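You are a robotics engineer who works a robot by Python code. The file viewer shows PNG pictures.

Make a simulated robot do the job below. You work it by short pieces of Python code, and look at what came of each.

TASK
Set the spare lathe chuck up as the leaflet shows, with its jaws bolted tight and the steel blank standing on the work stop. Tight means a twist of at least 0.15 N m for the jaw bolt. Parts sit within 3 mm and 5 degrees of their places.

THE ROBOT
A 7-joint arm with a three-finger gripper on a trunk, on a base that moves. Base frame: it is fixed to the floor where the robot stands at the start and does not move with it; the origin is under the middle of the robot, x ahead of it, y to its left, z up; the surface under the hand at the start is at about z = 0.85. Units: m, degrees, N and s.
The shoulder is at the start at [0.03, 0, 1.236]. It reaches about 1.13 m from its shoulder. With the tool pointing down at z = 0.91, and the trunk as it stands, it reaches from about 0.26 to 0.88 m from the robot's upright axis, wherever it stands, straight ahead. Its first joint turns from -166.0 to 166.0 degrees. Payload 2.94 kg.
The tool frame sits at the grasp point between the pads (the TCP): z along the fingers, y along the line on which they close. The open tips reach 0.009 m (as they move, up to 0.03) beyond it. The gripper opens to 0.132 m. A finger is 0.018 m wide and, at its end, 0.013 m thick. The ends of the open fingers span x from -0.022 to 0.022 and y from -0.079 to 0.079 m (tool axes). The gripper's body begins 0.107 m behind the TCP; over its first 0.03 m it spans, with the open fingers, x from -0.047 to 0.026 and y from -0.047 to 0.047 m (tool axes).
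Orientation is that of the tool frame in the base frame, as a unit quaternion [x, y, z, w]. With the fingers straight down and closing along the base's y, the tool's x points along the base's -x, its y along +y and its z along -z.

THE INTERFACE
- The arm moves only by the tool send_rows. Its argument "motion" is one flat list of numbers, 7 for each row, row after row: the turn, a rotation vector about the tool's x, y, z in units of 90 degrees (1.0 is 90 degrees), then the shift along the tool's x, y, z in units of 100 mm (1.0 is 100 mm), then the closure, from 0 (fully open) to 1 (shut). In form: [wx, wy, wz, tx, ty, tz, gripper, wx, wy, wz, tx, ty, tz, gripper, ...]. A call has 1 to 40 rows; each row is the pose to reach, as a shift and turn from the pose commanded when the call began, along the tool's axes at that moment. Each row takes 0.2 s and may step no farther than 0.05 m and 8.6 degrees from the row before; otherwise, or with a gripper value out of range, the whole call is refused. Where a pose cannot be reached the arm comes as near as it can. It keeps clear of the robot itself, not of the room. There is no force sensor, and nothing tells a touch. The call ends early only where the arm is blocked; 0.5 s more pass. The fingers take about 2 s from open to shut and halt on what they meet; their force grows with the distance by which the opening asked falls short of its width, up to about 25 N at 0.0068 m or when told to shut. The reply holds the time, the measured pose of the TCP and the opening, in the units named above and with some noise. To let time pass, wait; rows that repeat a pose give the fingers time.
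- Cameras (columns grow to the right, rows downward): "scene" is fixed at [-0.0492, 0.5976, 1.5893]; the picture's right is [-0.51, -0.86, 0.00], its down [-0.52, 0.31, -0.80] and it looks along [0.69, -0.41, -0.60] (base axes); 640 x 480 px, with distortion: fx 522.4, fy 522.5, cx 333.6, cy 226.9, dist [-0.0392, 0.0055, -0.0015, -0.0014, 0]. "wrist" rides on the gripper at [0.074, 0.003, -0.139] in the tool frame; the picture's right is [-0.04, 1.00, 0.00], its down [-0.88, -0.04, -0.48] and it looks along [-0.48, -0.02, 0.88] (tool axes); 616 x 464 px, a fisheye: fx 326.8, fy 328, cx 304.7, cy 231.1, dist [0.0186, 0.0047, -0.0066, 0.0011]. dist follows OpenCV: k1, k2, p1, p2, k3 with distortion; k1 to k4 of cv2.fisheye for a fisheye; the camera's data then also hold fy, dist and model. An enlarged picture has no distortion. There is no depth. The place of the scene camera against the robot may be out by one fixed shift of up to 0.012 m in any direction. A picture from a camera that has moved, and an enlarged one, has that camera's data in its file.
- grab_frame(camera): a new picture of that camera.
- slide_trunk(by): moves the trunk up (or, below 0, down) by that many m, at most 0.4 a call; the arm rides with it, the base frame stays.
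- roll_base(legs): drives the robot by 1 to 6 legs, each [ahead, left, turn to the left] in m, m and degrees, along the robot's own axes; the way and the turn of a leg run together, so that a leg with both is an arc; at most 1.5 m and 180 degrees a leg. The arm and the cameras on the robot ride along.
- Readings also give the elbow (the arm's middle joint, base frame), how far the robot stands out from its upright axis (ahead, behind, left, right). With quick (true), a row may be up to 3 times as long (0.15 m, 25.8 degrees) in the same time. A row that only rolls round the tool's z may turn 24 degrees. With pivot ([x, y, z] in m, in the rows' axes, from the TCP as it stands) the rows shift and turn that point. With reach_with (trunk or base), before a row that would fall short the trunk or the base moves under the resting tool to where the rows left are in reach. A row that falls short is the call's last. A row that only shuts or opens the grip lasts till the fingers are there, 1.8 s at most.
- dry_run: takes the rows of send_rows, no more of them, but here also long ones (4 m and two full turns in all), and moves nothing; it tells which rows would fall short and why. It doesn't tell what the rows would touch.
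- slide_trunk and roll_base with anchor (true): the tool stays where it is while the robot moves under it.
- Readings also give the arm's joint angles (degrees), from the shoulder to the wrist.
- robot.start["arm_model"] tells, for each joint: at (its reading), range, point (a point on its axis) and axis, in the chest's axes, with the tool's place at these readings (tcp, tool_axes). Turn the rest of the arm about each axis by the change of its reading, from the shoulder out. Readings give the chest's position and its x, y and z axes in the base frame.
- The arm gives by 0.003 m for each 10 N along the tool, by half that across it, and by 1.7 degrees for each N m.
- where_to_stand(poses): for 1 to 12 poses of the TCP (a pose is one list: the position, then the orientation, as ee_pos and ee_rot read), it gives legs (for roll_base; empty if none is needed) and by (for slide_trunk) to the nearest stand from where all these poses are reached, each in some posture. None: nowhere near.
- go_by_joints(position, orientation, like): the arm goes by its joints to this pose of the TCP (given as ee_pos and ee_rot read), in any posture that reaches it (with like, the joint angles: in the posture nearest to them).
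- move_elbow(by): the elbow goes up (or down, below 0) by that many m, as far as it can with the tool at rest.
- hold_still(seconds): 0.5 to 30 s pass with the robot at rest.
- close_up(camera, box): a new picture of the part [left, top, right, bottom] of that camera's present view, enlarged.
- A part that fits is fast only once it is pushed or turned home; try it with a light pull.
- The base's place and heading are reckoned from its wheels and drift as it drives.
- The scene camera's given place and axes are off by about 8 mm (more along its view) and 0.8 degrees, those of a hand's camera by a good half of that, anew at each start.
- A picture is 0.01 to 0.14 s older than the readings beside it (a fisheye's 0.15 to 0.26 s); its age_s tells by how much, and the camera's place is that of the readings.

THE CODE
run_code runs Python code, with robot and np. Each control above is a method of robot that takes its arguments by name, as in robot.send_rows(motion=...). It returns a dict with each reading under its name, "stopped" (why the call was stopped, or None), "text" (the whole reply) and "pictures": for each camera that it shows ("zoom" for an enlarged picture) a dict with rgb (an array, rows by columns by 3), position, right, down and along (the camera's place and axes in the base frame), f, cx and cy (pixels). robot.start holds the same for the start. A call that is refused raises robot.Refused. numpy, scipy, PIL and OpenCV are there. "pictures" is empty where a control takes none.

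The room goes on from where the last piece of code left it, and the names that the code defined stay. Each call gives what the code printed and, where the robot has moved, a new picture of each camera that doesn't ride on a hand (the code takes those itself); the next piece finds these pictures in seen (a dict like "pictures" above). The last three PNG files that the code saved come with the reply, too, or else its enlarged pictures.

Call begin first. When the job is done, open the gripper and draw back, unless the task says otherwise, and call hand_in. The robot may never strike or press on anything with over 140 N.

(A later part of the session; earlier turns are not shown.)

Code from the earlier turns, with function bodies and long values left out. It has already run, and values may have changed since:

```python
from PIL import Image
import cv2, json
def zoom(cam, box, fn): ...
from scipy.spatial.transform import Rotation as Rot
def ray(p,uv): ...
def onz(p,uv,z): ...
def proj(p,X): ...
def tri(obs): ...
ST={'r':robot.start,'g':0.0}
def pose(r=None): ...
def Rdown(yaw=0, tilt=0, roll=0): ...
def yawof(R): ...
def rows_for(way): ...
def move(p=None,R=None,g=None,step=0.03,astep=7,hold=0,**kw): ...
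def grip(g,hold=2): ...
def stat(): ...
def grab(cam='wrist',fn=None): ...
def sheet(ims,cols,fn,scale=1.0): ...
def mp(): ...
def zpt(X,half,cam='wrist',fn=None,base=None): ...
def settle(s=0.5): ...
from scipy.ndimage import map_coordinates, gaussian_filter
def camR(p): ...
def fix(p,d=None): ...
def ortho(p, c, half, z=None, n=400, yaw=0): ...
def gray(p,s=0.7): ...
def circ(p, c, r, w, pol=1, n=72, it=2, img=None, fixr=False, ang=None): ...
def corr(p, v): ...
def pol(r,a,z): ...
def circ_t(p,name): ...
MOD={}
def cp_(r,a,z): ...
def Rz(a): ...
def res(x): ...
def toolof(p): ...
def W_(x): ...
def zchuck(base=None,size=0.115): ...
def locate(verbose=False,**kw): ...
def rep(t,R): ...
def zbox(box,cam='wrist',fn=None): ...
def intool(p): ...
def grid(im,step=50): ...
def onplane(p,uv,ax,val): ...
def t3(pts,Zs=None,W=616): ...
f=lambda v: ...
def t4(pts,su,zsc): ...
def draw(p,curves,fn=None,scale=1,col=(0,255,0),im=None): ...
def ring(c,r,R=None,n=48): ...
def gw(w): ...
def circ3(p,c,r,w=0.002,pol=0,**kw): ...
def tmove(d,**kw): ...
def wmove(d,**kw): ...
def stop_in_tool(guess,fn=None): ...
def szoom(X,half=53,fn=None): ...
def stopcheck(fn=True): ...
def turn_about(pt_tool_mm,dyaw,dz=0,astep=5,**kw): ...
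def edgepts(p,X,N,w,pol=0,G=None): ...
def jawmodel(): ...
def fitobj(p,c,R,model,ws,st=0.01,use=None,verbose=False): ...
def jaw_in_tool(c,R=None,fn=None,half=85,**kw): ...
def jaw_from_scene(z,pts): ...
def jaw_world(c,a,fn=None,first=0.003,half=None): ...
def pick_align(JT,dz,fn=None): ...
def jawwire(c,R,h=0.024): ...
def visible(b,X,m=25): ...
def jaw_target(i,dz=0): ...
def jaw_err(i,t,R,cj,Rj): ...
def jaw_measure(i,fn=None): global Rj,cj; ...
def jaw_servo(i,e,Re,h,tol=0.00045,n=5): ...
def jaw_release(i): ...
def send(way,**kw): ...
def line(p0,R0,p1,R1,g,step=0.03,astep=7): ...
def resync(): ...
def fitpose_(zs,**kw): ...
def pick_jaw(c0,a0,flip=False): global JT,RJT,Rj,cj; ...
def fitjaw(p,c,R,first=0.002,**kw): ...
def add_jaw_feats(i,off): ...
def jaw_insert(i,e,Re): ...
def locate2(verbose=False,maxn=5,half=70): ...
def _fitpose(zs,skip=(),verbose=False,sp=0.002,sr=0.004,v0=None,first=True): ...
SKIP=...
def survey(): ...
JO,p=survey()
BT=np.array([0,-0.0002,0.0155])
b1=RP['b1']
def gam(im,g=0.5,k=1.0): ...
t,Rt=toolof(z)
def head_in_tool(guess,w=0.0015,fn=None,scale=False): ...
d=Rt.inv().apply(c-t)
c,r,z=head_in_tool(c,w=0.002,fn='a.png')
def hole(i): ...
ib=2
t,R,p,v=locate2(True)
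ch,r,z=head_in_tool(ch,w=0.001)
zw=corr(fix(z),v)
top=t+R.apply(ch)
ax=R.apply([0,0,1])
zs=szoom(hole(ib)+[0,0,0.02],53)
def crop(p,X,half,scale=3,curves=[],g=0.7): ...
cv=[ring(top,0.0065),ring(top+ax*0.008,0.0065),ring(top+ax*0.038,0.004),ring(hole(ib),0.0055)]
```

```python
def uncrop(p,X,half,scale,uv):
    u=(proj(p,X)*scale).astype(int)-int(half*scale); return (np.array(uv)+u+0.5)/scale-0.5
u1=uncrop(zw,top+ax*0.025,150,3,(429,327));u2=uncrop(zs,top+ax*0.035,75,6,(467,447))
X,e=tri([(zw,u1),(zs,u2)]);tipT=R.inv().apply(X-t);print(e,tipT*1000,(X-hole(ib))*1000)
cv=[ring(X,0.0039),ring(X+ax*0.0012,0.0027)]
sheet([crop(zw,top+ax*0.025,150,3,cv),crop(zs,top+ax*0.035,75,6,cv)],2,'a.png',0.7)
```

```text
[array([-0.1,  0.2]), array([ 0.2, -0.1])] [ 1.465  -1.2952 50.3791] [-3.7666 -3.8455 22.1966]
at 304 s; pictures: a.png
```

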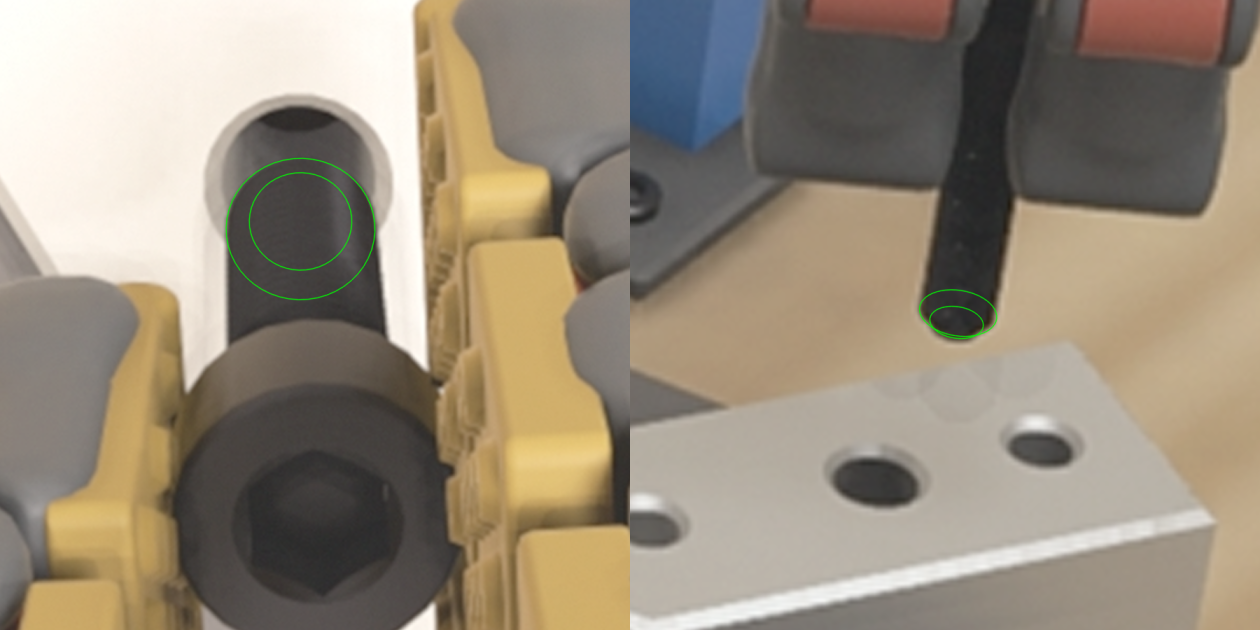

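```python
def pt_err(pt,target,lab=''):
    t,R,p,v=locate2(); e=t+R.apply(pt)-target; print(lab,'err',(e*1000).round(2),'true-cmd',((t-ST['cp'])*1000).round(2),'n',p['nfeat'],'w',ST['r']['grip_width']); return e,t,R
def servo(pt,target,tol=0.0005,tolz=0.0015,n=7,gain=0.85,e=None):
    if e is None: e,t,R=pt_err(pt,target)
    for k in range(n):
        if np.hypot(*e[:2])<tol and abs(e[2])<tolz: return e,True
        gn=1 if np.linalg.norm(e)>0.004 else gain
        move(ST['cp']-e*gn,step=0.004);settle(); e,t,R=pt_err(pt,target)
    return e,(np.hypot(*e[:2])<tol and abs(e[2])<tolz)
e,ok=servo(tipT,hole(ib)+[0,0,0.005],tol=0.0006);print(ok)
if ok:
    wmove([-e[0]*500,-e[1]*500,-e[2]*1000-9],step=0.002);settle(); e,t,R=pt_err(tipT,hole(ib))
c,r,z=head_in_tool(ch,w=0.001,fn='a.png'); szoom(hole(ib)+[0,0,0.02],40,'b.png');
```

```text
err [-3.76 -3.85 17.2 ] true-cmd [-3.26 -2.69  2.09] n 8 w 0.0123
 err [ 0.81 -0.9  -0.57] true-cmd [-2.46 -3.53  1.51] n 7 w 0.0123
 err [ 0.08  0.35 -0.03] true-cmd [-2.5  -3.02  1.57] n 6 w 0.0123
True
 err [ 0.66 -0.34 -3.68] true-cmd [-1.9  -3.58  1.89] n 5 w 0.0123
head in tool [ 0.43 -0.54 15.5 ] r 6.624 e 0.04 fr 0.86 -> scaled [ 2.35 -0.44 11.23]
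at 309 s; pictures: scene, a.png, b.png
```

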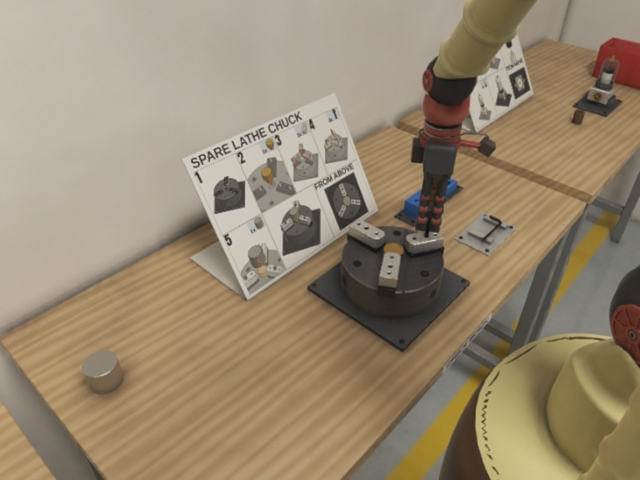

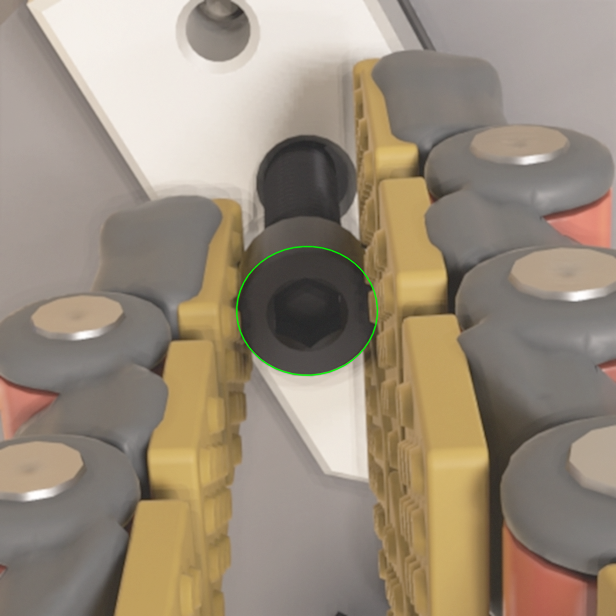

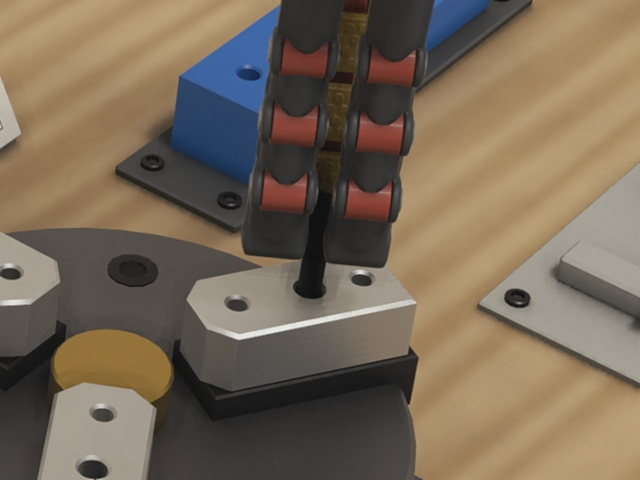

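```python
def axis(i): return W_(cp_(0.069,120*i,0.034))
HT=np.array([0.0008,-0.0006,0.0145])
mid=(HT+tipT)/2; mid[2]=HT[2]
e,t,R=pt_err(mid,axis(ib),'head')
for dz in (7,7,3,2,2,1.5):
    wmove([-e[0]*600,-e[1]*600,-dz],step=0.002);settle(); e,t,R=pt_err(mid,axis(ib),'head')
    if (t-ST['cp'])[2]>0.0036: break
c,r,z=head_in_tool(ch,w=0.001,fn='a.png'); szoom(hole(ib)+[0,0,0.02],40,'b.png');
```

```text
head err [ 1.31  0.06 32.15] true-cmd [-1.87 -3.66  2.06] n 6 w 0.0123
head err [ 0.37  0.01 25.7 ] true-cmd [-2.01 -3.66  2.61] n 5 w 0.0123
head err [ 0.59  0.37 17.77] true-cmd [-1.56 -3.29  1.68] n 5 w 0.0123
head err [ 0.04 -0.65 15.62] true-cmd [-1.77 -4.09  2.52] n 5 w 0.0123
head err [-1.04  0.09 13.68] true-cmd [-2.83 -3.76  2.59] n 8 w 0.0123
head err [ 0.3  -0.12 10.37] true-cmd [-2.15 -3.9   1.28] n 7 w 0.0123
head err [ 0.28 -0.15 10.3 ] true-cmd [-1.99 -4.    2.7 ] n 8 w 0.0123
head in tool [ 0.11 -0.61 15.5 ] r 6.618 e 0.04 fr 0.71 -> scaled [ 1.97 -0.52 11.38]
at 316 s; pictures: scene, a.png, b.png
```

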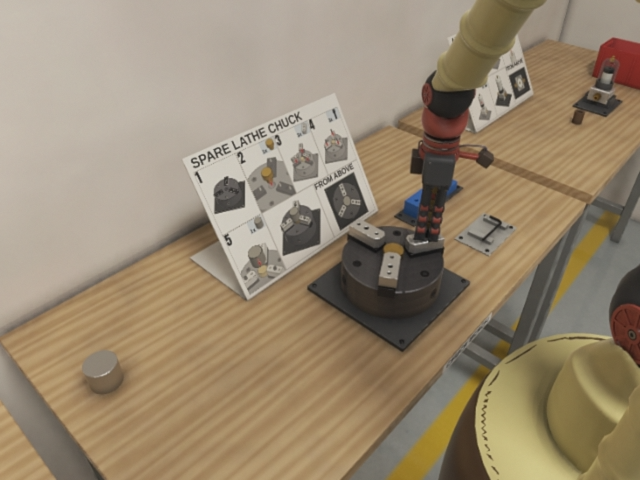

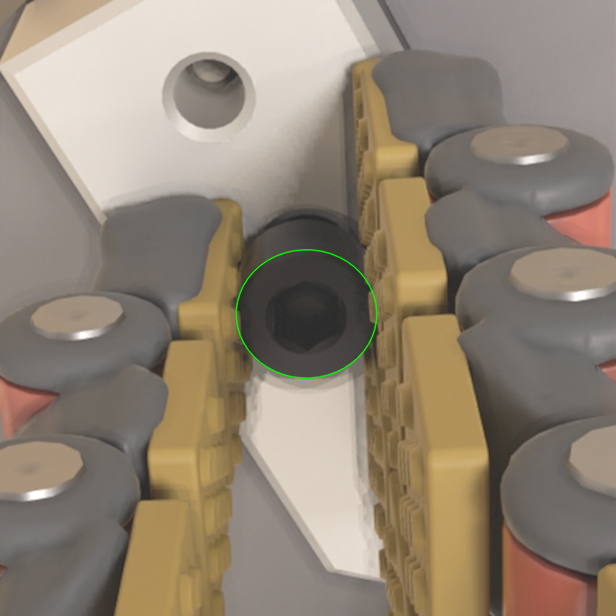

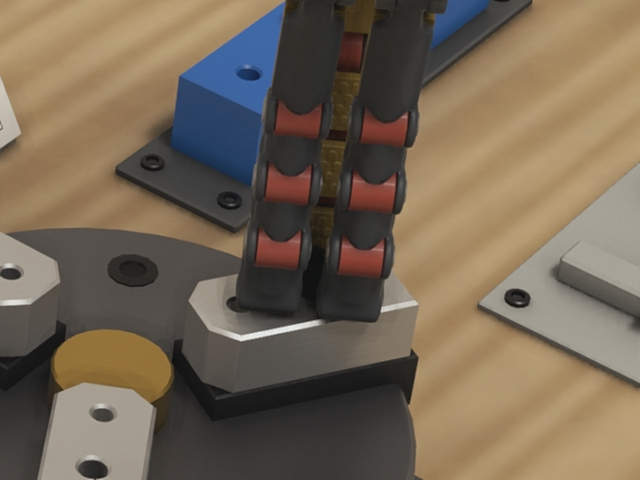

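```python
wmove([0,0,1.5]); grip(gw(0.024),hold=4); wmove([0,0,30],step=0.01);settle()
def head_height(i,h0=0.011,fn='a.png',show=True):
    # the head lies on the tapped hole's axis: find its height from the hand camera's slanted view
    t,R,p,v=locate2(); z=corr(fix(zpt(axis(i)+[0,0,h0],52,base=p)),v); yaw=yawof(R)
    c,r,e,fr=circ(z,axis(i)+[0,0,h0],0.0065,0.002,pol=1,it=3,ang=np.linspace(yaw-95,yaw+95,60),fixr=True)
    d=c-z['position']; a=axis(i)-z['position']; k=(a[:2]@d[:2])/(d[:2]@d[:2]); X=z['position']+d*k
    print('head rim height %.2f side %.2f fit %.2f %.2f'%((X-axis(i))[2]*1000,np.linalg.norm((X-axis(i))[:2])*1000,e,fr))
    if show:
        zs=szoom(axis(i),53); cv=[ring(X,0.0065),ring(X-[0,0,0.0077],0.0065)]
        sheet([crop(z,X,130,3,cv),crop(zs,X,65,6,cv)],2,fn)
    return X,z,t,R
X,z,t,R=head_height(ib)
```

```text
head rim height 12.40 side 0.13 fit 0.02 0.97
at 320 s; pictures: scene, a.png
```

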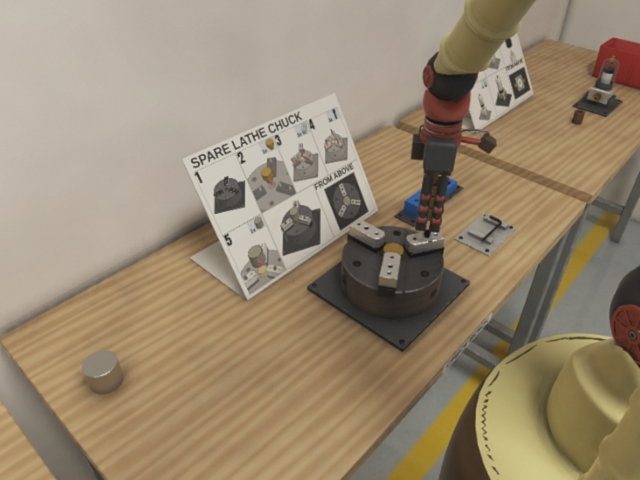

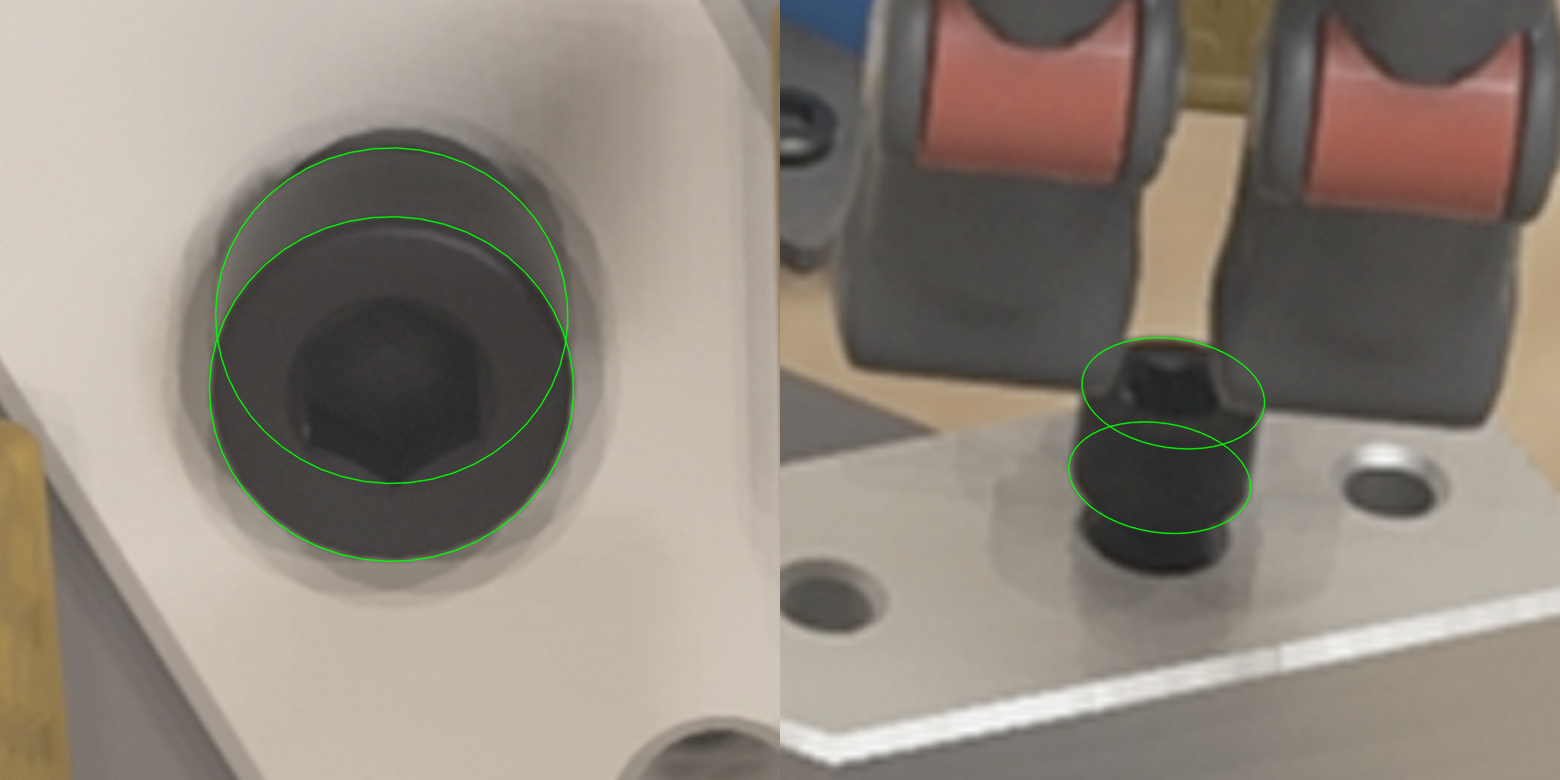

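```python
t,R,p,v=locate2(); rep(t,R)
def rebase(t,R): ST['cp']=t.copy(); ST['cR']=R
def spin(dyaw,dz=0,pt=(0,0,0),astep=20,g=None,hold=0):
    a=np.array(pt,float); R0=ST['cR']; p0=ST['cp']+R0.apply(a); n=max(1,int(np.ceil(abs(dyaw)/astep))); g=ST['g'] if g is None else g
    way=[]
    for k in range(1,n+1):
        R=R0*Rz(-dyaw*k/n); way.append((p0+[0,0,dz/1000*k/n]-R.apply(a),R,g))
    way+=[way[-1]]*hold
    # rotation vectors of more than 180 degrees are written out directly
    m=[]
    for k,(p,R,g_) in enumerate(way):
        ang=-dyaw*min(k+1,n)/n; m+=[0,0,ang/90]+list(R0.inv().apply(p-ST['cp'])/0.1)+[g_]
    r=robot.send_rows(motion=[float(x) for x in m]); ST['r']=r; ST['cp'],ST['cR'],ST['g']=way[-1]
    p,R=pose()
    if r['stopped'] or 'short' in r['text'] or (R.inv()*ST['cR']).magnitude()>np.radians(8):
        print('NOT REACHED',r['stopped'],r['text']); ST['cp'],ST['cR']=pose(); raise RuntimeError('not reached')
    return r
Rerr=Rot.from_rotvec(np.radians([0.15,0.33,-0.2])); ST['cR']=Rerr*ST['cR']; ST['cp']=ST['cp']+[-0.002,-0.0036,0.002]
move(axis(ib)+[0,0,0.05],Rdown(50));settle()
SP=[]
for dy in (0,-60,-60,-60,60,60,60,50,45):
    if dy: spin(dy); settle()
    t,R,p,v=locate2(); SP.append((t,R,ST['cp'].copy(),ST['cR'])); print('yaw %.0f q7 %.1f n %d'%(yawof(R),ST['r']['joint angles'][6],p['nfeat']),end=' '); rep(t,R)
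A=np.vstack([np.c_[R.as_matrix()[:2,:2],-np.eye(2)] for t,R,c,_ in SP]);B=np.concatenate([(c-t)[:2] for t,R,c,_ in SP]);x=np.linalg.lstsq(A,B,rcond=None)[0];print(x*1000,((A@x-B)*1000).round(2))
```

```text
true [0.5242 0.0003 1.0274] true-cmd [-1.75 -1.85  0.72] rot [ 0.05  0.2  -0.19] read-cmd [ 0.1  0.6 -0.8]
yaw 50 q7 -66.3 n 4 true [ 0.5242 -0.0018  1.0229] true-cmd [ 0.52  1.37 -0.22] rot [-0.18 -0.21  0.3 ] read-cmd [ 0.7  3.8 -1.4]
yaw -10 q7 -6.0 n 9 true [ 0.5245 -0.0015  1.0232] true-cmd [0.86 1.69 0.1 ] rot [-0.12  0.06 -0.02] read-cmd [ 1.1  3.2 -0.1]
yaw -70 q7 53.5 n 6 true [ 0.5249 -0.0031  1.0225] true-cmd [ 1.29  0.08 -0.64] rot [ 0.05 -0.3   0.06] read-cmd [ 0.8  0.6 -1.4]
yaw -130 q7 114.0 n 8 true [ 0.5255 -0.0025  1.022 ] true-cmd [ 1.89  0.62 -1.08] rot [-0.08  0.09  0.16] read-cmd [ 0.5  3.1 -1.7]
yaw -70 q7 54.2 n 6 true [ 0.5252 -0.0025  1.0227] true-cmd [ 1.57  0.63 -0.44] rot [-0.13  0.04  0.04] read-cmd [ 0.5  2.6 -1.1]
yaw -10 q7 -5.9 n 8 true [ 0.5249 -0.0018  1.0219] true-cmd [ 1.25  1.33 -1.22] rot [-0.12  0.04 -0.01] read-cmd [ 0.7  2.7 -1.8]
yaw 50 q7 -66.0 n 5 true [ 0.524  -0.0019  1.0221] true-cmd [ 0.32  1.23 -1.03] rot [-0.11  0.06 -0.12] read-cmd [ 0.7  2.8 -1.8]
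yaw 100 q7 -116.1 n 7 true [ 0.5247 -0.0026  1.0221] true-cmd [ 1.06  0.58 -1.04] rot [-0.28  0.13  0.24] read-cmd [ 1.8  2.6 -1.1]
yaw 145 q7 -161.2 n 8 true [ 0.5244 -0.0028  1.0228] true-cmd [ 0.72  0.36 -0.34] rot [ 0.02 -0.07  0.04] read-cmd [ 2.2  4.1 -1.9]
[ 0.024  -0.5442  1.0532  0.7367] [-0.13  0.27 -0.31  0.42 -0.29 -0.82  0.44  0.25 -0.01 -0.27  0.08  0.06 -0.33  0.13  0.55 -0.08  0.    0.05]
at 334 s; pictures: scene, 965_zoom.png, 966_zoom.png, 967_zoom.png
```

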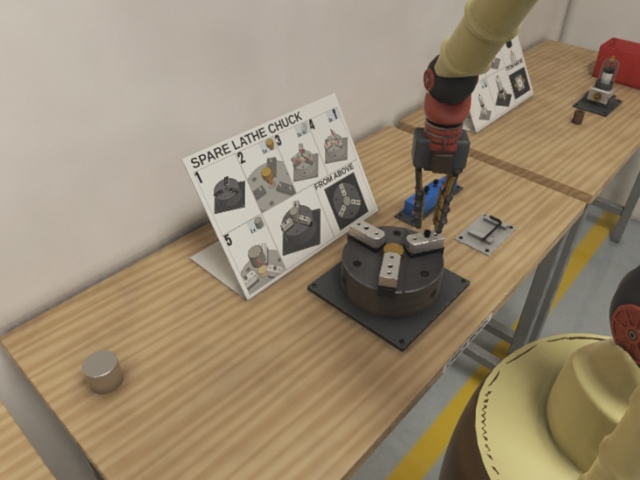

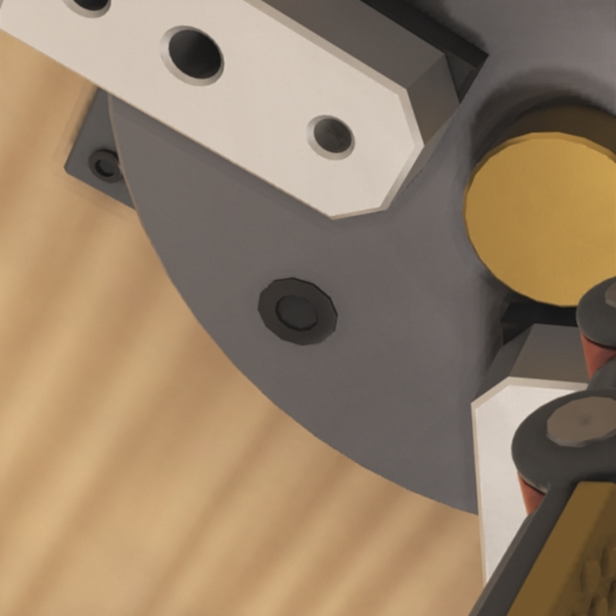

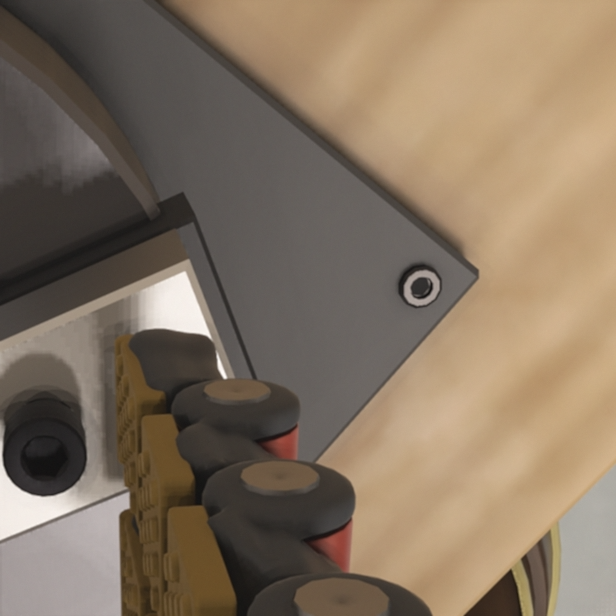

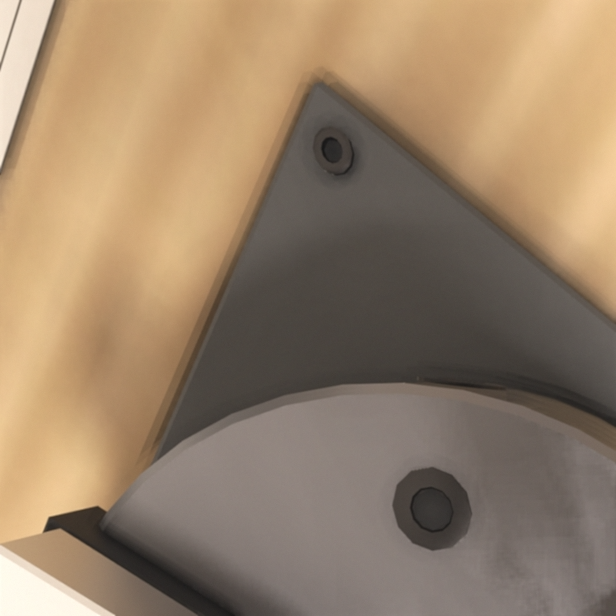

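```python
AX=np.array([0.0002,-0.00055,0.0])
def hexang(p,c,up):
    # c: centre of the head's top; up: +1 if the frame's z points up. Angle of a hexagon corner (mod 60), in that frame.
    G=np.log(gray(p,1.0)+8); best=[]
    s=np.linspace(-0.0015,0.0015,15)
    for a in np.arange(0,60,1.0):
        an=np.radians(a+30+60*np.arange(6)); n=np.stack([np.cos(an),np.sin(an),0*an],1); tt=np.stack([-np.sin(an),np.cos(an),0*an],1)
        zz=-up*(0.00375-np.hypot(0.00303,s))
        Q=c+n[:,None]*0.00303+tt[:,None]*s[None,:,None]+zz[None,:,None]*np.array([0,0,1.])
        I=[map_coordinates(G,proj(p,(Q+n[:,None]*d).reshape(-1,3)).T[::-1],order=1).reshape(6,-1) for d in(-0.00018,0.00018)]
        best.append(np.abs((I[1]-I[0]).mean(1)).sum())
    best=np.array(best); k=best.argmax(); return float(k),best.max()/np.median(best)
def look_head(i,h):
    t,R,p,v=locate2(); X0=axis(i)+[0,0,h]; z=corr(fix(zpt(X0,52,base=p)),v); yaw=yawof(R)
    c,r,e,fr=circ(z,X0,0.0065,0.0015,pol=1,it=3,ang=np.linspace(yaw-65,yaw+65,50),fixr=True)
    d=c-z['position']; a=axis(i)-z['position']; k=(a[:2]@d[:2])/(d[:2]@d[:2]); X=z['position']+d*k
    ha,q=hexang(z,c+[0,0,0.0003],1)
    e_=t+R.apply(AX)-axis(i); lag=np.degrees((R*ST['cR'].inv()).as_rotvec())[2]
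    print('yaw %.1f q7 %.1f lag %.2f | head h %.2f hex world %.0f in hand %.0f (q %.1f) | tool err'%(yaw,ST['r']['joint angles'][6],lag,(X-axis(i))[2]*1000,ha,(ha-yaw)%60,q),(e_*1000).round(2),'t-c',((t-ST['cp'])*1000).round(1),'w',ST['r']['grip_width'])
    LOG.append(gam(ortho(z,c,0.012,n=300,yaw=yaw),0.55,1.1))
    return (X-axis(i))[2],ha,e_,lag
LOG=[]
def regrip(i,hz):
    e,ok=servo(AX,axis(i)+[0,0,hz+0.012],tol=0.0012,tolz=0.002,n=4)
    move(ST['cp']-e-[0,0,0.012],step=0.004);settle()
    e,ok=servo(AX,axis(i)+[0,0,hz],tol=0.0006,tolz=0.0006,n=4)
    grip(1.0,hold=1);settle()
move(g=gw(0.021)); 
regrip(ib,0.0288)
h,ha,e,lag=look_head(ib,0.012)
for k in range(3):
    spin(-107,dz=-0.5,astep=12);settle(); h,ha,e,lag=look_head(ib,h)
sheet(LOG,4,'a.png')
```

```text
err [1.11 0.53 9.05] true-cmd [ 0.63  0.19 -0.15] n 7 w 0.0212
 err [-0.62 -0.09 -1.15] true-cmd [ 0.02  0.1  -1.3 ] n 7 w 0.0212
 err [ 1.71 -2.11 -1.19] true-cmd [ 1.72 -2.01 -2.49] n 7 w 0.0212
 err [ 0.26 -0.59  0.2 ] true-cmd [ 1.72 -2.29 -2.11] n 6 w 0.0212
 err [-0.63  0.34  0.76] true-cmd [ 1.05 -1.86 -1.38] n 7 w 0.0212
 err [0.52 0.18 0.25] true-cmd [ 1.67 -1.73 -1.24] n 7 w 0.0212
yaw 145.0 q7 -161.0 lag -0.04 | head h 12.01 hex world 46 in hand 21 (q 1.3) | tool err [ 0.52  0.31 29.29] t-c [ 1.7 -1.6 -1. ] w 0.0111
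yaw 37.6 q7 -53.7 lag -0.45 | head h 11.58 hex world 3 in hand 25 (q 1.3) | tool err [-0.   -0.48 28.84] t-c [ 1.4 -1.5 -1. ] w 0.0111
yaw -69.3 q7 53.9 lag -0.27 | head h 11.37 hex world 12 in hand 21 (q 1.3) | tool err [-0.54  0.12 28.53] t-c [ 1.7 -1.4 -0.8] w 0.0111
yaw -175.8 q7 160.1 lag 0.16 | head h 10.57 hex world 27 in hand 23 (q 1.4) | tool err [ 0.5   0.53 28.05] t-c [ 2.  -1.6 -0.7] w 0.0111
at 351 s; pictures: scene, a.png
```

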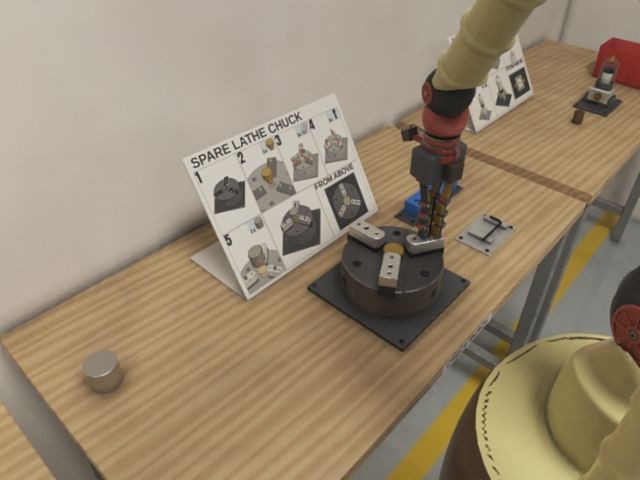

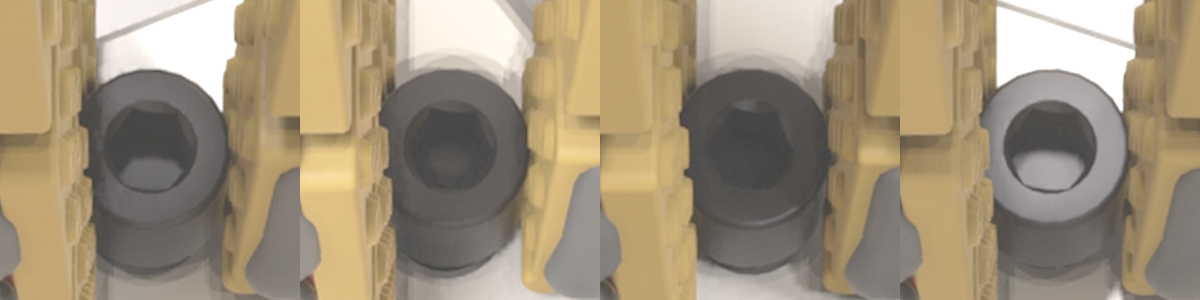

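```python
def unwind(q7=-161):
    grip(gw(0.021),hold=2); wmove([0,0,12],step=0.006); spin(ST['r']['joint angles'][6]-q7,astep=23);settle()
def regrip(i,hz):
    e,t,R=pt_err(AX,axis(i)+[0,0,hz+0.012])
    if np.hypot(*e[:2])>0.002: e,ok=servo(AX,axis(i)+[0,0,hz+0.012],tol=0.0015,tolz=0.002,n=4,e=e)
    move(ST['cp']-e*[0.7,0.7,1]-[0,0,0.011],step=0.003);settle()
    e,ok=servo(AX,axis(i)+[0,0,hz],tol=0.0007,tolz=0.0005,n=4,gain=0.7)
    grip(1.0,hold=1);settle()
LOG=[]
unwind(); regrip(ib,0.0275)
h,ha,e,lag=look_head(ib,h)
for k in range(3):
    spin(-107,dz=-0.37,astep=12);settle(); h,ha,e,lag=look_head(ib,h)
sheet(LOG,4,'a.png')
```

```text
err [0.4  0.06 0.71] true-cmd [ 1.55 -1.85 -0.58] n 8 w 0.0212
 err [-0.51  0.33  1.04] true-cmd [ 0.91 -1.54 -0.54] n 8 w 0.0212
 err [-0.44  0.27  1.01] true-cmd [ 0.63 -1.37  0.15] n 7 w 0.0212
 err [-0.25  0.7   0.4 ] true-cmd [ 0.51 -0.75  0.25] n 7 w 0.0212
 err [0.64 0.07 0.31] true-cmd [ 1.23 -0.89  0.44] n 7 w 0.0212
yaw 145.2 q7 -161.4 lag 0.17 | head h 10.79 hex world 29 in hand 4 (q 1.5) | tool err [ 0.78  0.04 27.66] t-c [ 1.4 -0.9  0.3] w 0.0111
yaw 37.9 q7 -53.8 lag -0.11 | head h 10.50 hex world 41 in hand 3 (q 1.4) | tool err [-0.13 -0.52 27.2 ] t-c [ 0.8 -0.6  0.2] w 0.0111
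yaw -69.2 q7 53.0 lag -0.21 | head h 10.36 hex world 56 in hand 5 (q 1.4) | tool err [-0.5   0.24 26.9 ] t-c [ 1.1 -0.4  0.3] w 0.0111
yaw -175.8 q7 160.0 lag 0.15 | head h 9.43 hex world 9 in hand 5 (q 1.4) | tool err [ 0.61  0.42 26.39] t-c [ 1.5 -0.8  0.1] w 0.0111
at 372 s; pictures: scene, a.png
```

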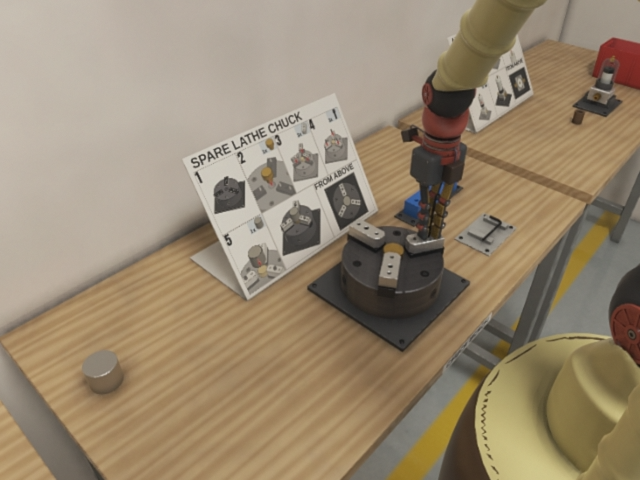

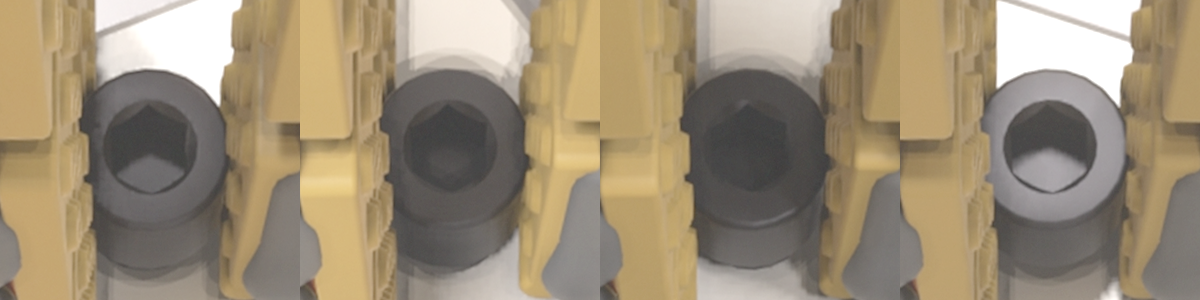

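```python
LOG=[]
unwind(); regrip(ib,0.0266)
h,ha,e,lag=look_head(ib,h)
for k in range(3):
    spin(-107,dz=-0.3,astep=12);settle(); h,ha,e,lag=look_head(ib,h)
unwind(); regrip(ib,0.0260)
h,ha,e,lag=look_head(ib,h)
for k in range(4):
    spin(-53.5,dz=-0.1,astep=9);settle(); h,ha,e,lag=look_head(ib,h)
sheet(LOG,5,'a.png')
```

```text
err [-0.22  0.81 -1.1 ] true-cmd [ 0.37 -0.15 -0.76] n 7 w 0.0213
 err [-0.57  0.15  1.89] true-cmd [-0.14 -0.24  0.12] n 8 w 0.0213
 err [ 0.18 -0.45  0.23] true-cmd [ 0.21 -0.74 -0.21] n 8 w 0.0213
yaw 145.2 q7 -160.9 lag 0.22 | head h 9.66 hex world 9 in hand 44 (q 1.5) | tool err [ 0.66  0.13 27.04] t-c [ 0.7 -0.2 -0. ] w 0.0111
yaw 37.9 q7 -53.8 lag -0.14 | head h 9.33 hex world 22 in hand 44 (q 1.4) | tool err [-0.02 -0.58 26.56] t-c [ 0.3  0.  -0.2] w 0.0111
yaw -69.2 q7 53.0 lag -0.16 | head h 9.23 hex world 39 in hand 48 (q 1.3) | tool err [-0.46  0.13 26.24] t-c [ 0.6  0.2 -0.2] w 0.0111
yaw -175.9 q7 160.0 lag 0.11 | head h 8.42 hex world 50 in hand 46 (q 1.5) | tool err [ 0.48  0.34 25.85] t-c [ 0.8 -0.2 -0.3] w 0.0111
 err [ 0.32 -0.57 -0.11] true-cmd [ 0.35 -0.86 -0.26] n 7 w 0.0204
 err [-0.12 -0.67 -0.21] true-cmd [ 0.14 -1.35 -1.46] n 6 w 0.0204
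yaw 144.9 q7 -161.2 lag 0.07 | head h 8.62 hex world 51 in hand 26 (q 1.4) | tool err [ 0.61  0.17 26.02] t-c [ 0.9 -0.5 -1.2] w 0.0111
yaw 91.3 q7 -107.6 lag -0.01 | head h 8.92 hex world 55 in hand 24 (q 1.4) | tool err [ 1.23 -0.08 25.79] t-c [ 1.4 -0.2 -1.4] w 0.0111
yaw 37.6 q7 -53.7 lag -0.20 | head h 8.27 hex world 3 in hand 25 (q 1.3) | tool err [ 0.14 -0.61 25.58] t-c [ 0.7 -0.4 -1.5] w 0.0111
yaw -16.0 q7 0.1 lag -0.26 | head h 8.17 hex world 8 in hand 24 (q 1.4) | tool err [-0.39 -0.49 25.35] t-c [ 0.7 -0.4 -1.6] w 0.0111
yaw -69.5 q7 53.5 lag -0.33 | head h 8.05 hex world 12 in hand 22 (q 1.3) | tool err [-0.52  0.12 25.43] t-c [ 0.8 -0.2 -1.4] w 0.0111
at 408 s; pictures: scene, a.png
```

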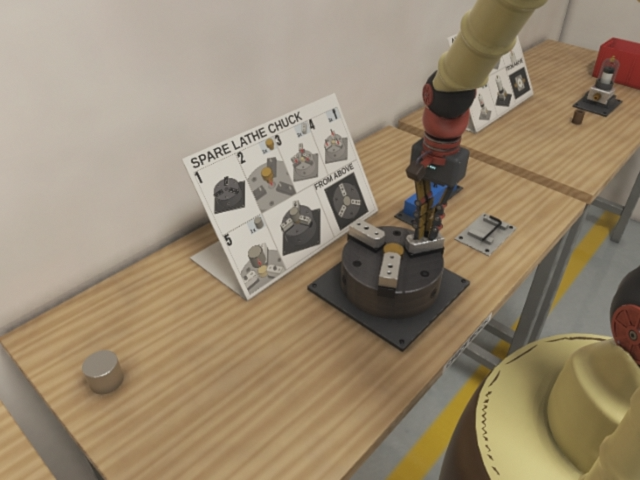

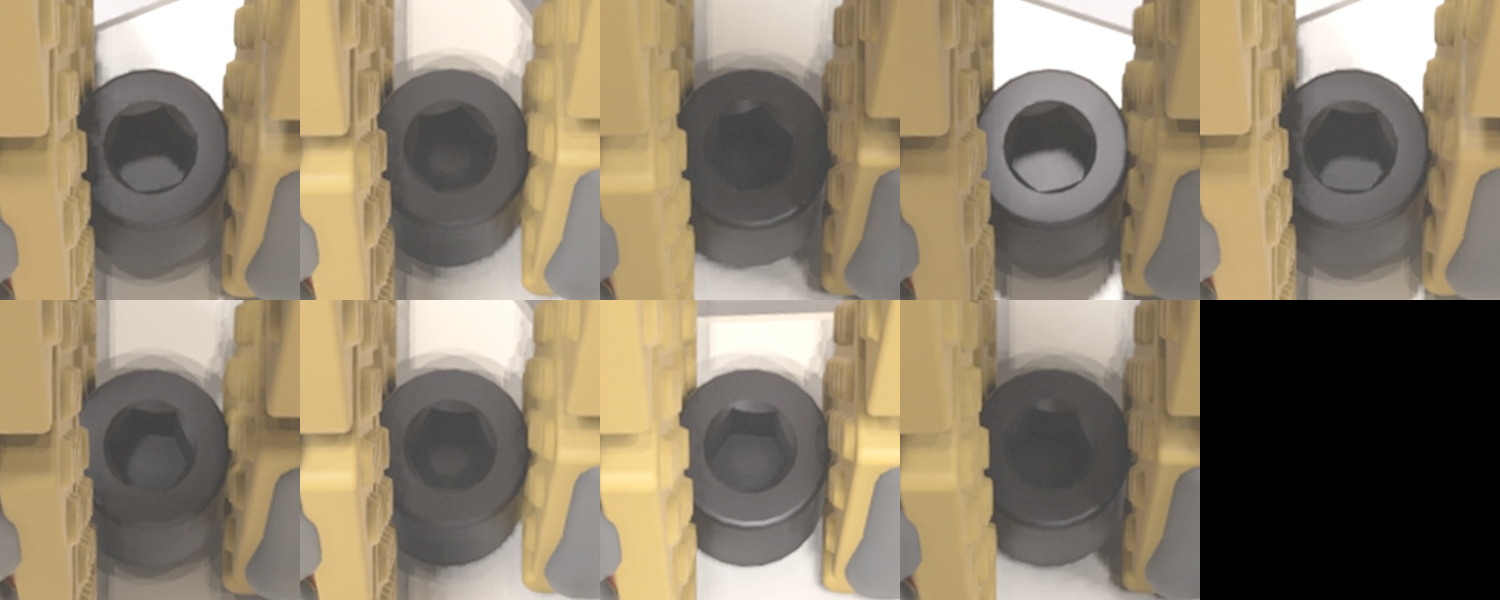

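```python
LOG=[]
for k in range(4):
    spin(-26,dz=0,astep=6);settle(); h,ha,e,lag=look_head(ib,h)
sheet(LOG,4,'a.png')
```

```text
yaw -95.0 q7 78.9 lag 0.17 | head h 8.06 hex world 50 in hand 25 (q 1.4) | tool err [-0.52  0.26 25.22] t-c [ 0.7 -0.3 -1.6] w 0.0111
yaw -121.2 q7 105.1 lag 0.04 | head h 7.83 hex world 25 in hand 26 (q 1.4) | tool err [-0.15  0.56 25.2 ] t-c [ 0.9 -0.2 -1.7] w 0.0111
yaw -147.2 q7 131.2 lag -0.03 | head h 7.67 hex world 58 in hand 25 (q 1.5) | tool err [ 0.01  0.55 24.98] t-c [ 0.9 -0.4 -1.9] w 0.0111
yaw -173.3 q7 157.5 lag -0.13 | head h 7.28 hex world 32 in hand 25 (q 1.3) | tool err [ 0.51  0.54 24.87] t-c [ 1.1 -0.4 -2. ] w 0.0111
at 415 s; pictures: scene, a.png
```

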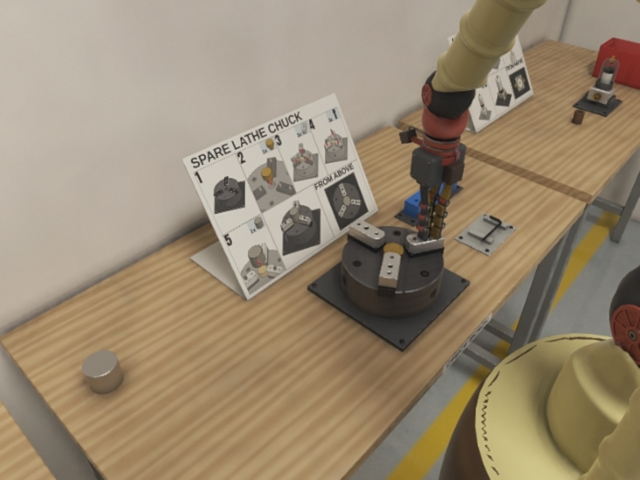

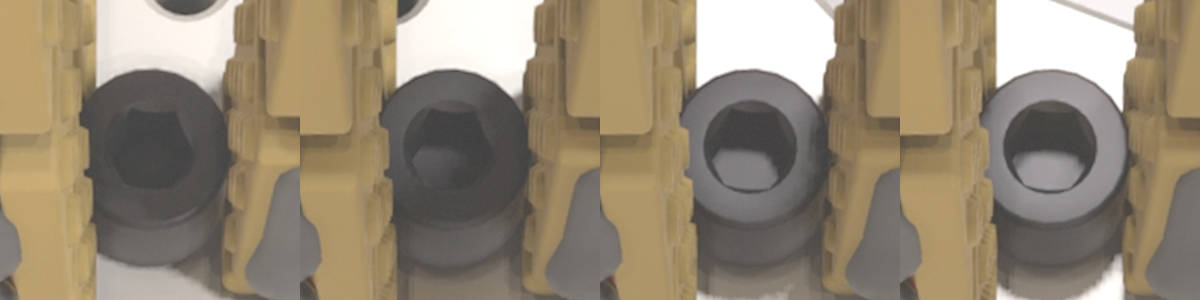

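```python
LOG=[]
unwind(); regrip(ib,0.0259)
h,ha,e,lag=look_head(ib,h)
for k in range(5):
    spin(-25,dz=0,astep=6);settle(); h,ha,e,lag=look_head(ib,h)
sheet(LOG,6,'a.png')
```

```text
no features
  few features []
 err [1.41 2.19 2.1 ] true-cmd [1.67 1.5  1.15] n 0 w 0.0212
 err [-0.93 -1.93 -1.32] true-cmd [ 0.53 -0.75 -0.49] n 7 w 0.0212
 err [ 0.3  -0.29 -0.42] true-cmd [ 0.97 -0.76 -0.71] n 6 w 0.0212
 err [-0.63 -0.39  0.98] true-cmd [ 0.25 -1.06 -0.73] n 7 w 0.0212
  few features ['s2', 'sp3']
 err [0.17 4.1  1.01] true-cmd [ 0.6   3.15 -0.01] n 2 w 0.0212
 err [ 0.51 -2.92 -0.08] true-cmd [ 1.12  0.23 -0.1 ] n 8 w 0.0212
 err [-0.02 -1.98 -0.14] true-cmd [ 0.94 -0.87 -0.21] n 6 w 0.0212
 err [-0.11  0.23 -0.08] true-cmd [ 0.84 -0.05 -0.25] n 7 w 0.0212
yaw 145.3 q7 -161.3 lag -0.14 | head h 7.60 hex world 32 in hand 7 (q 1.5) | tool err [-0.42  0.5  25.01] t-c [ 0.5  0.2 -1.1] w 0.0118
yaw 120.6 q7 -136.6 lag 0.20 | head h 7.06 hex world 13 in hand 12 (q 1.4) | tool err [ 0.44  0.24 24.83] t-c [ 1.3  0.2 -1.2] w 0.0113
yaw 95.4 q7 -111.3 lag 0.00 | head h 7.44 hex world 47 in hand 12 (q 1.5) | tool err [ 0.3   0.17 24.84] t-c [ 1.2  0.4 -1.2] w 0.0113
yaw 70.3 q7 -86.6 lag -0.11 | head h 7.09 hex world 24 in hand 14 (q 1.3) | tool err [ 0.28 -0.39 25.04] t-c [ 1.3  0.  -1. ] w 0.0113
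yaw 45.5 q7 -61.7 lag 0.13 | head h 7.38 hex world 59 in hand 13 (q 1.3) | tool err [ 0.05 -0.17 24.71] t-c [ 1.2  0.4 -1.4] w 0.0112
yaw 20.3 q7 -36.5 lag -0.12 | head h 7.20 hex world 35 in hand 15 (q 1.3) | tool err [-0.08 -0.38 24.64] t-c [ 1.3  0.3 -1.4] w 0.0112
at 440 s; pictures: scene, a.png
```

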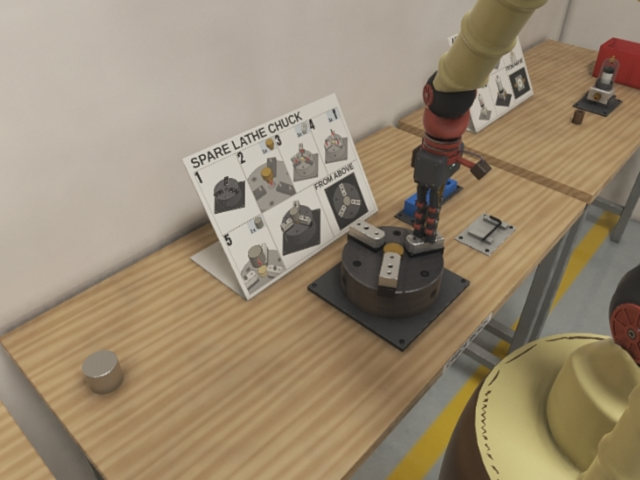

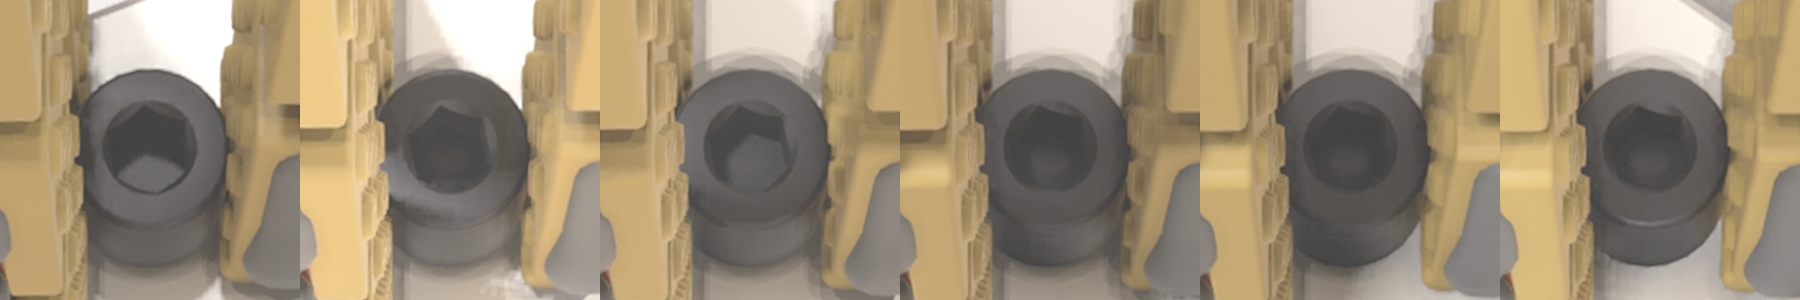

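```python
VP={'v':np.array([0,-0.0012,0.0003,0,0,-0.003])}
def locate2(verbose=False,maxn=5,half=70):
    b=grab(); bf=fix(b); b0=corr(bf,VP['v']); todo=[n for n in sorted(MOD,key=lambda n:(n[0]!='s',n[1]=='p',n[1]!='i')) if n not in SKIP and visible(b0,W_(MOD[n][0]))]
    zs=[]
    while todo and len(zs)<maxn:
        n=todo[0]; u=proj(b0,W_(MOD[n][0])); near=[k for k in todo if np.abs(proj(b0,W_(MOD[k][0]))-u).max()<half*1.2]
        U=np.array([proj(b0,W_(MOD[k][0])) for k in near]); uc=(U.min(0)+U.max(0))/2; uc=np.clip(uc,u-half+22,u+half-22)
        uc=np.clip(uc,half,[616-half,464-half]); zs.append(fix(zbox([uc[0]-half,uc[1]-half,uc[0]+half,uc[1]+half])))
        todo=[k for k in todo if k!=n and np.abs(proj(b0,W_(MOD[k][0]))-uc).max()>half-15]
    best=None
    for d in [(0,0),(0.002,0),(-0.002,0),(0,0.002),(0,-0.002)]:
        v,ob=_fitpose(zs,skip=SKIP,verbose=verbose,v0=VP['v']+np.r_[d,0,0,0,0])
        if best is None or len(set(ob))>len(set(best[1])): best=(v,ob)
        if len(set(ob))>=4: break
    v,ob=best; p=corr(bf,v); t,R=toolof(p); p['nfeat']=len(set(ob))
    if p['nfeat']<3: print('  few features',ob); raise RuntimeError('no fix')
    VP['v']=0.8*VP['v']+0.2*v
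    return t,R,p,v
LOG=[]
for k in range(5):
    spin(-25,dz=0.1,astep=6);settle(); h,ha,e,lag=look_head(ib,h)
sheet(LOG,6,'a.png'); zs=szoom(axis(ib),40); Image.fromarray(crop(zs,axis(ib),130,3)).save('b.png'); print(VP)
```

```text
yaw -4.8 q7 -11.5 lag -0.16 | head h 7.01 hex world 10 in hand 15 (q 1.4) | tool err [-0.29 -0.46 24.66] t-c [ 1.4  0.1 -1.5] w 0.0112
yaw -29.8 q7 13.4 lag -0.18 | head h 7.07 hex world 46 in hand 16 (q 1.4) | tool err [-0.59 -0.27 24.76] t-c [ 1.3  0.2 -1.5] w 0.0112
yaw -54.5 q7 38.1 lag 0.11 | head h 7.08 hex world 30 in hand 24 (q 1.2) | tool err [-0.68 -0.16 24.75] t-c [ 1.3  0.1 -1.6] w 0.0112
yaw -79.6 q7 63.2 lag -0.01 | head h 7.25 hex world 20 in hand 40 (q 1.3) | tool err [-0.4   0.32 24.83] t-c [ 1.6  0.3 -1.6] w 0.0112
yaw -104.3 q7 88.6 lag 0.28 | head h 7.27 hex world 19 in hand 3 (q 1.5) | tool err [-0.24  0.48 24.88] t-c [ 1.7  0.2 -1.7] w 0.0112
{'v': array([ 0.0006, -0.0014,  0.0002,  0.0008,  0.0009, -0.0026])}
at 449 s; pictures: scene, a.png, b.png
```

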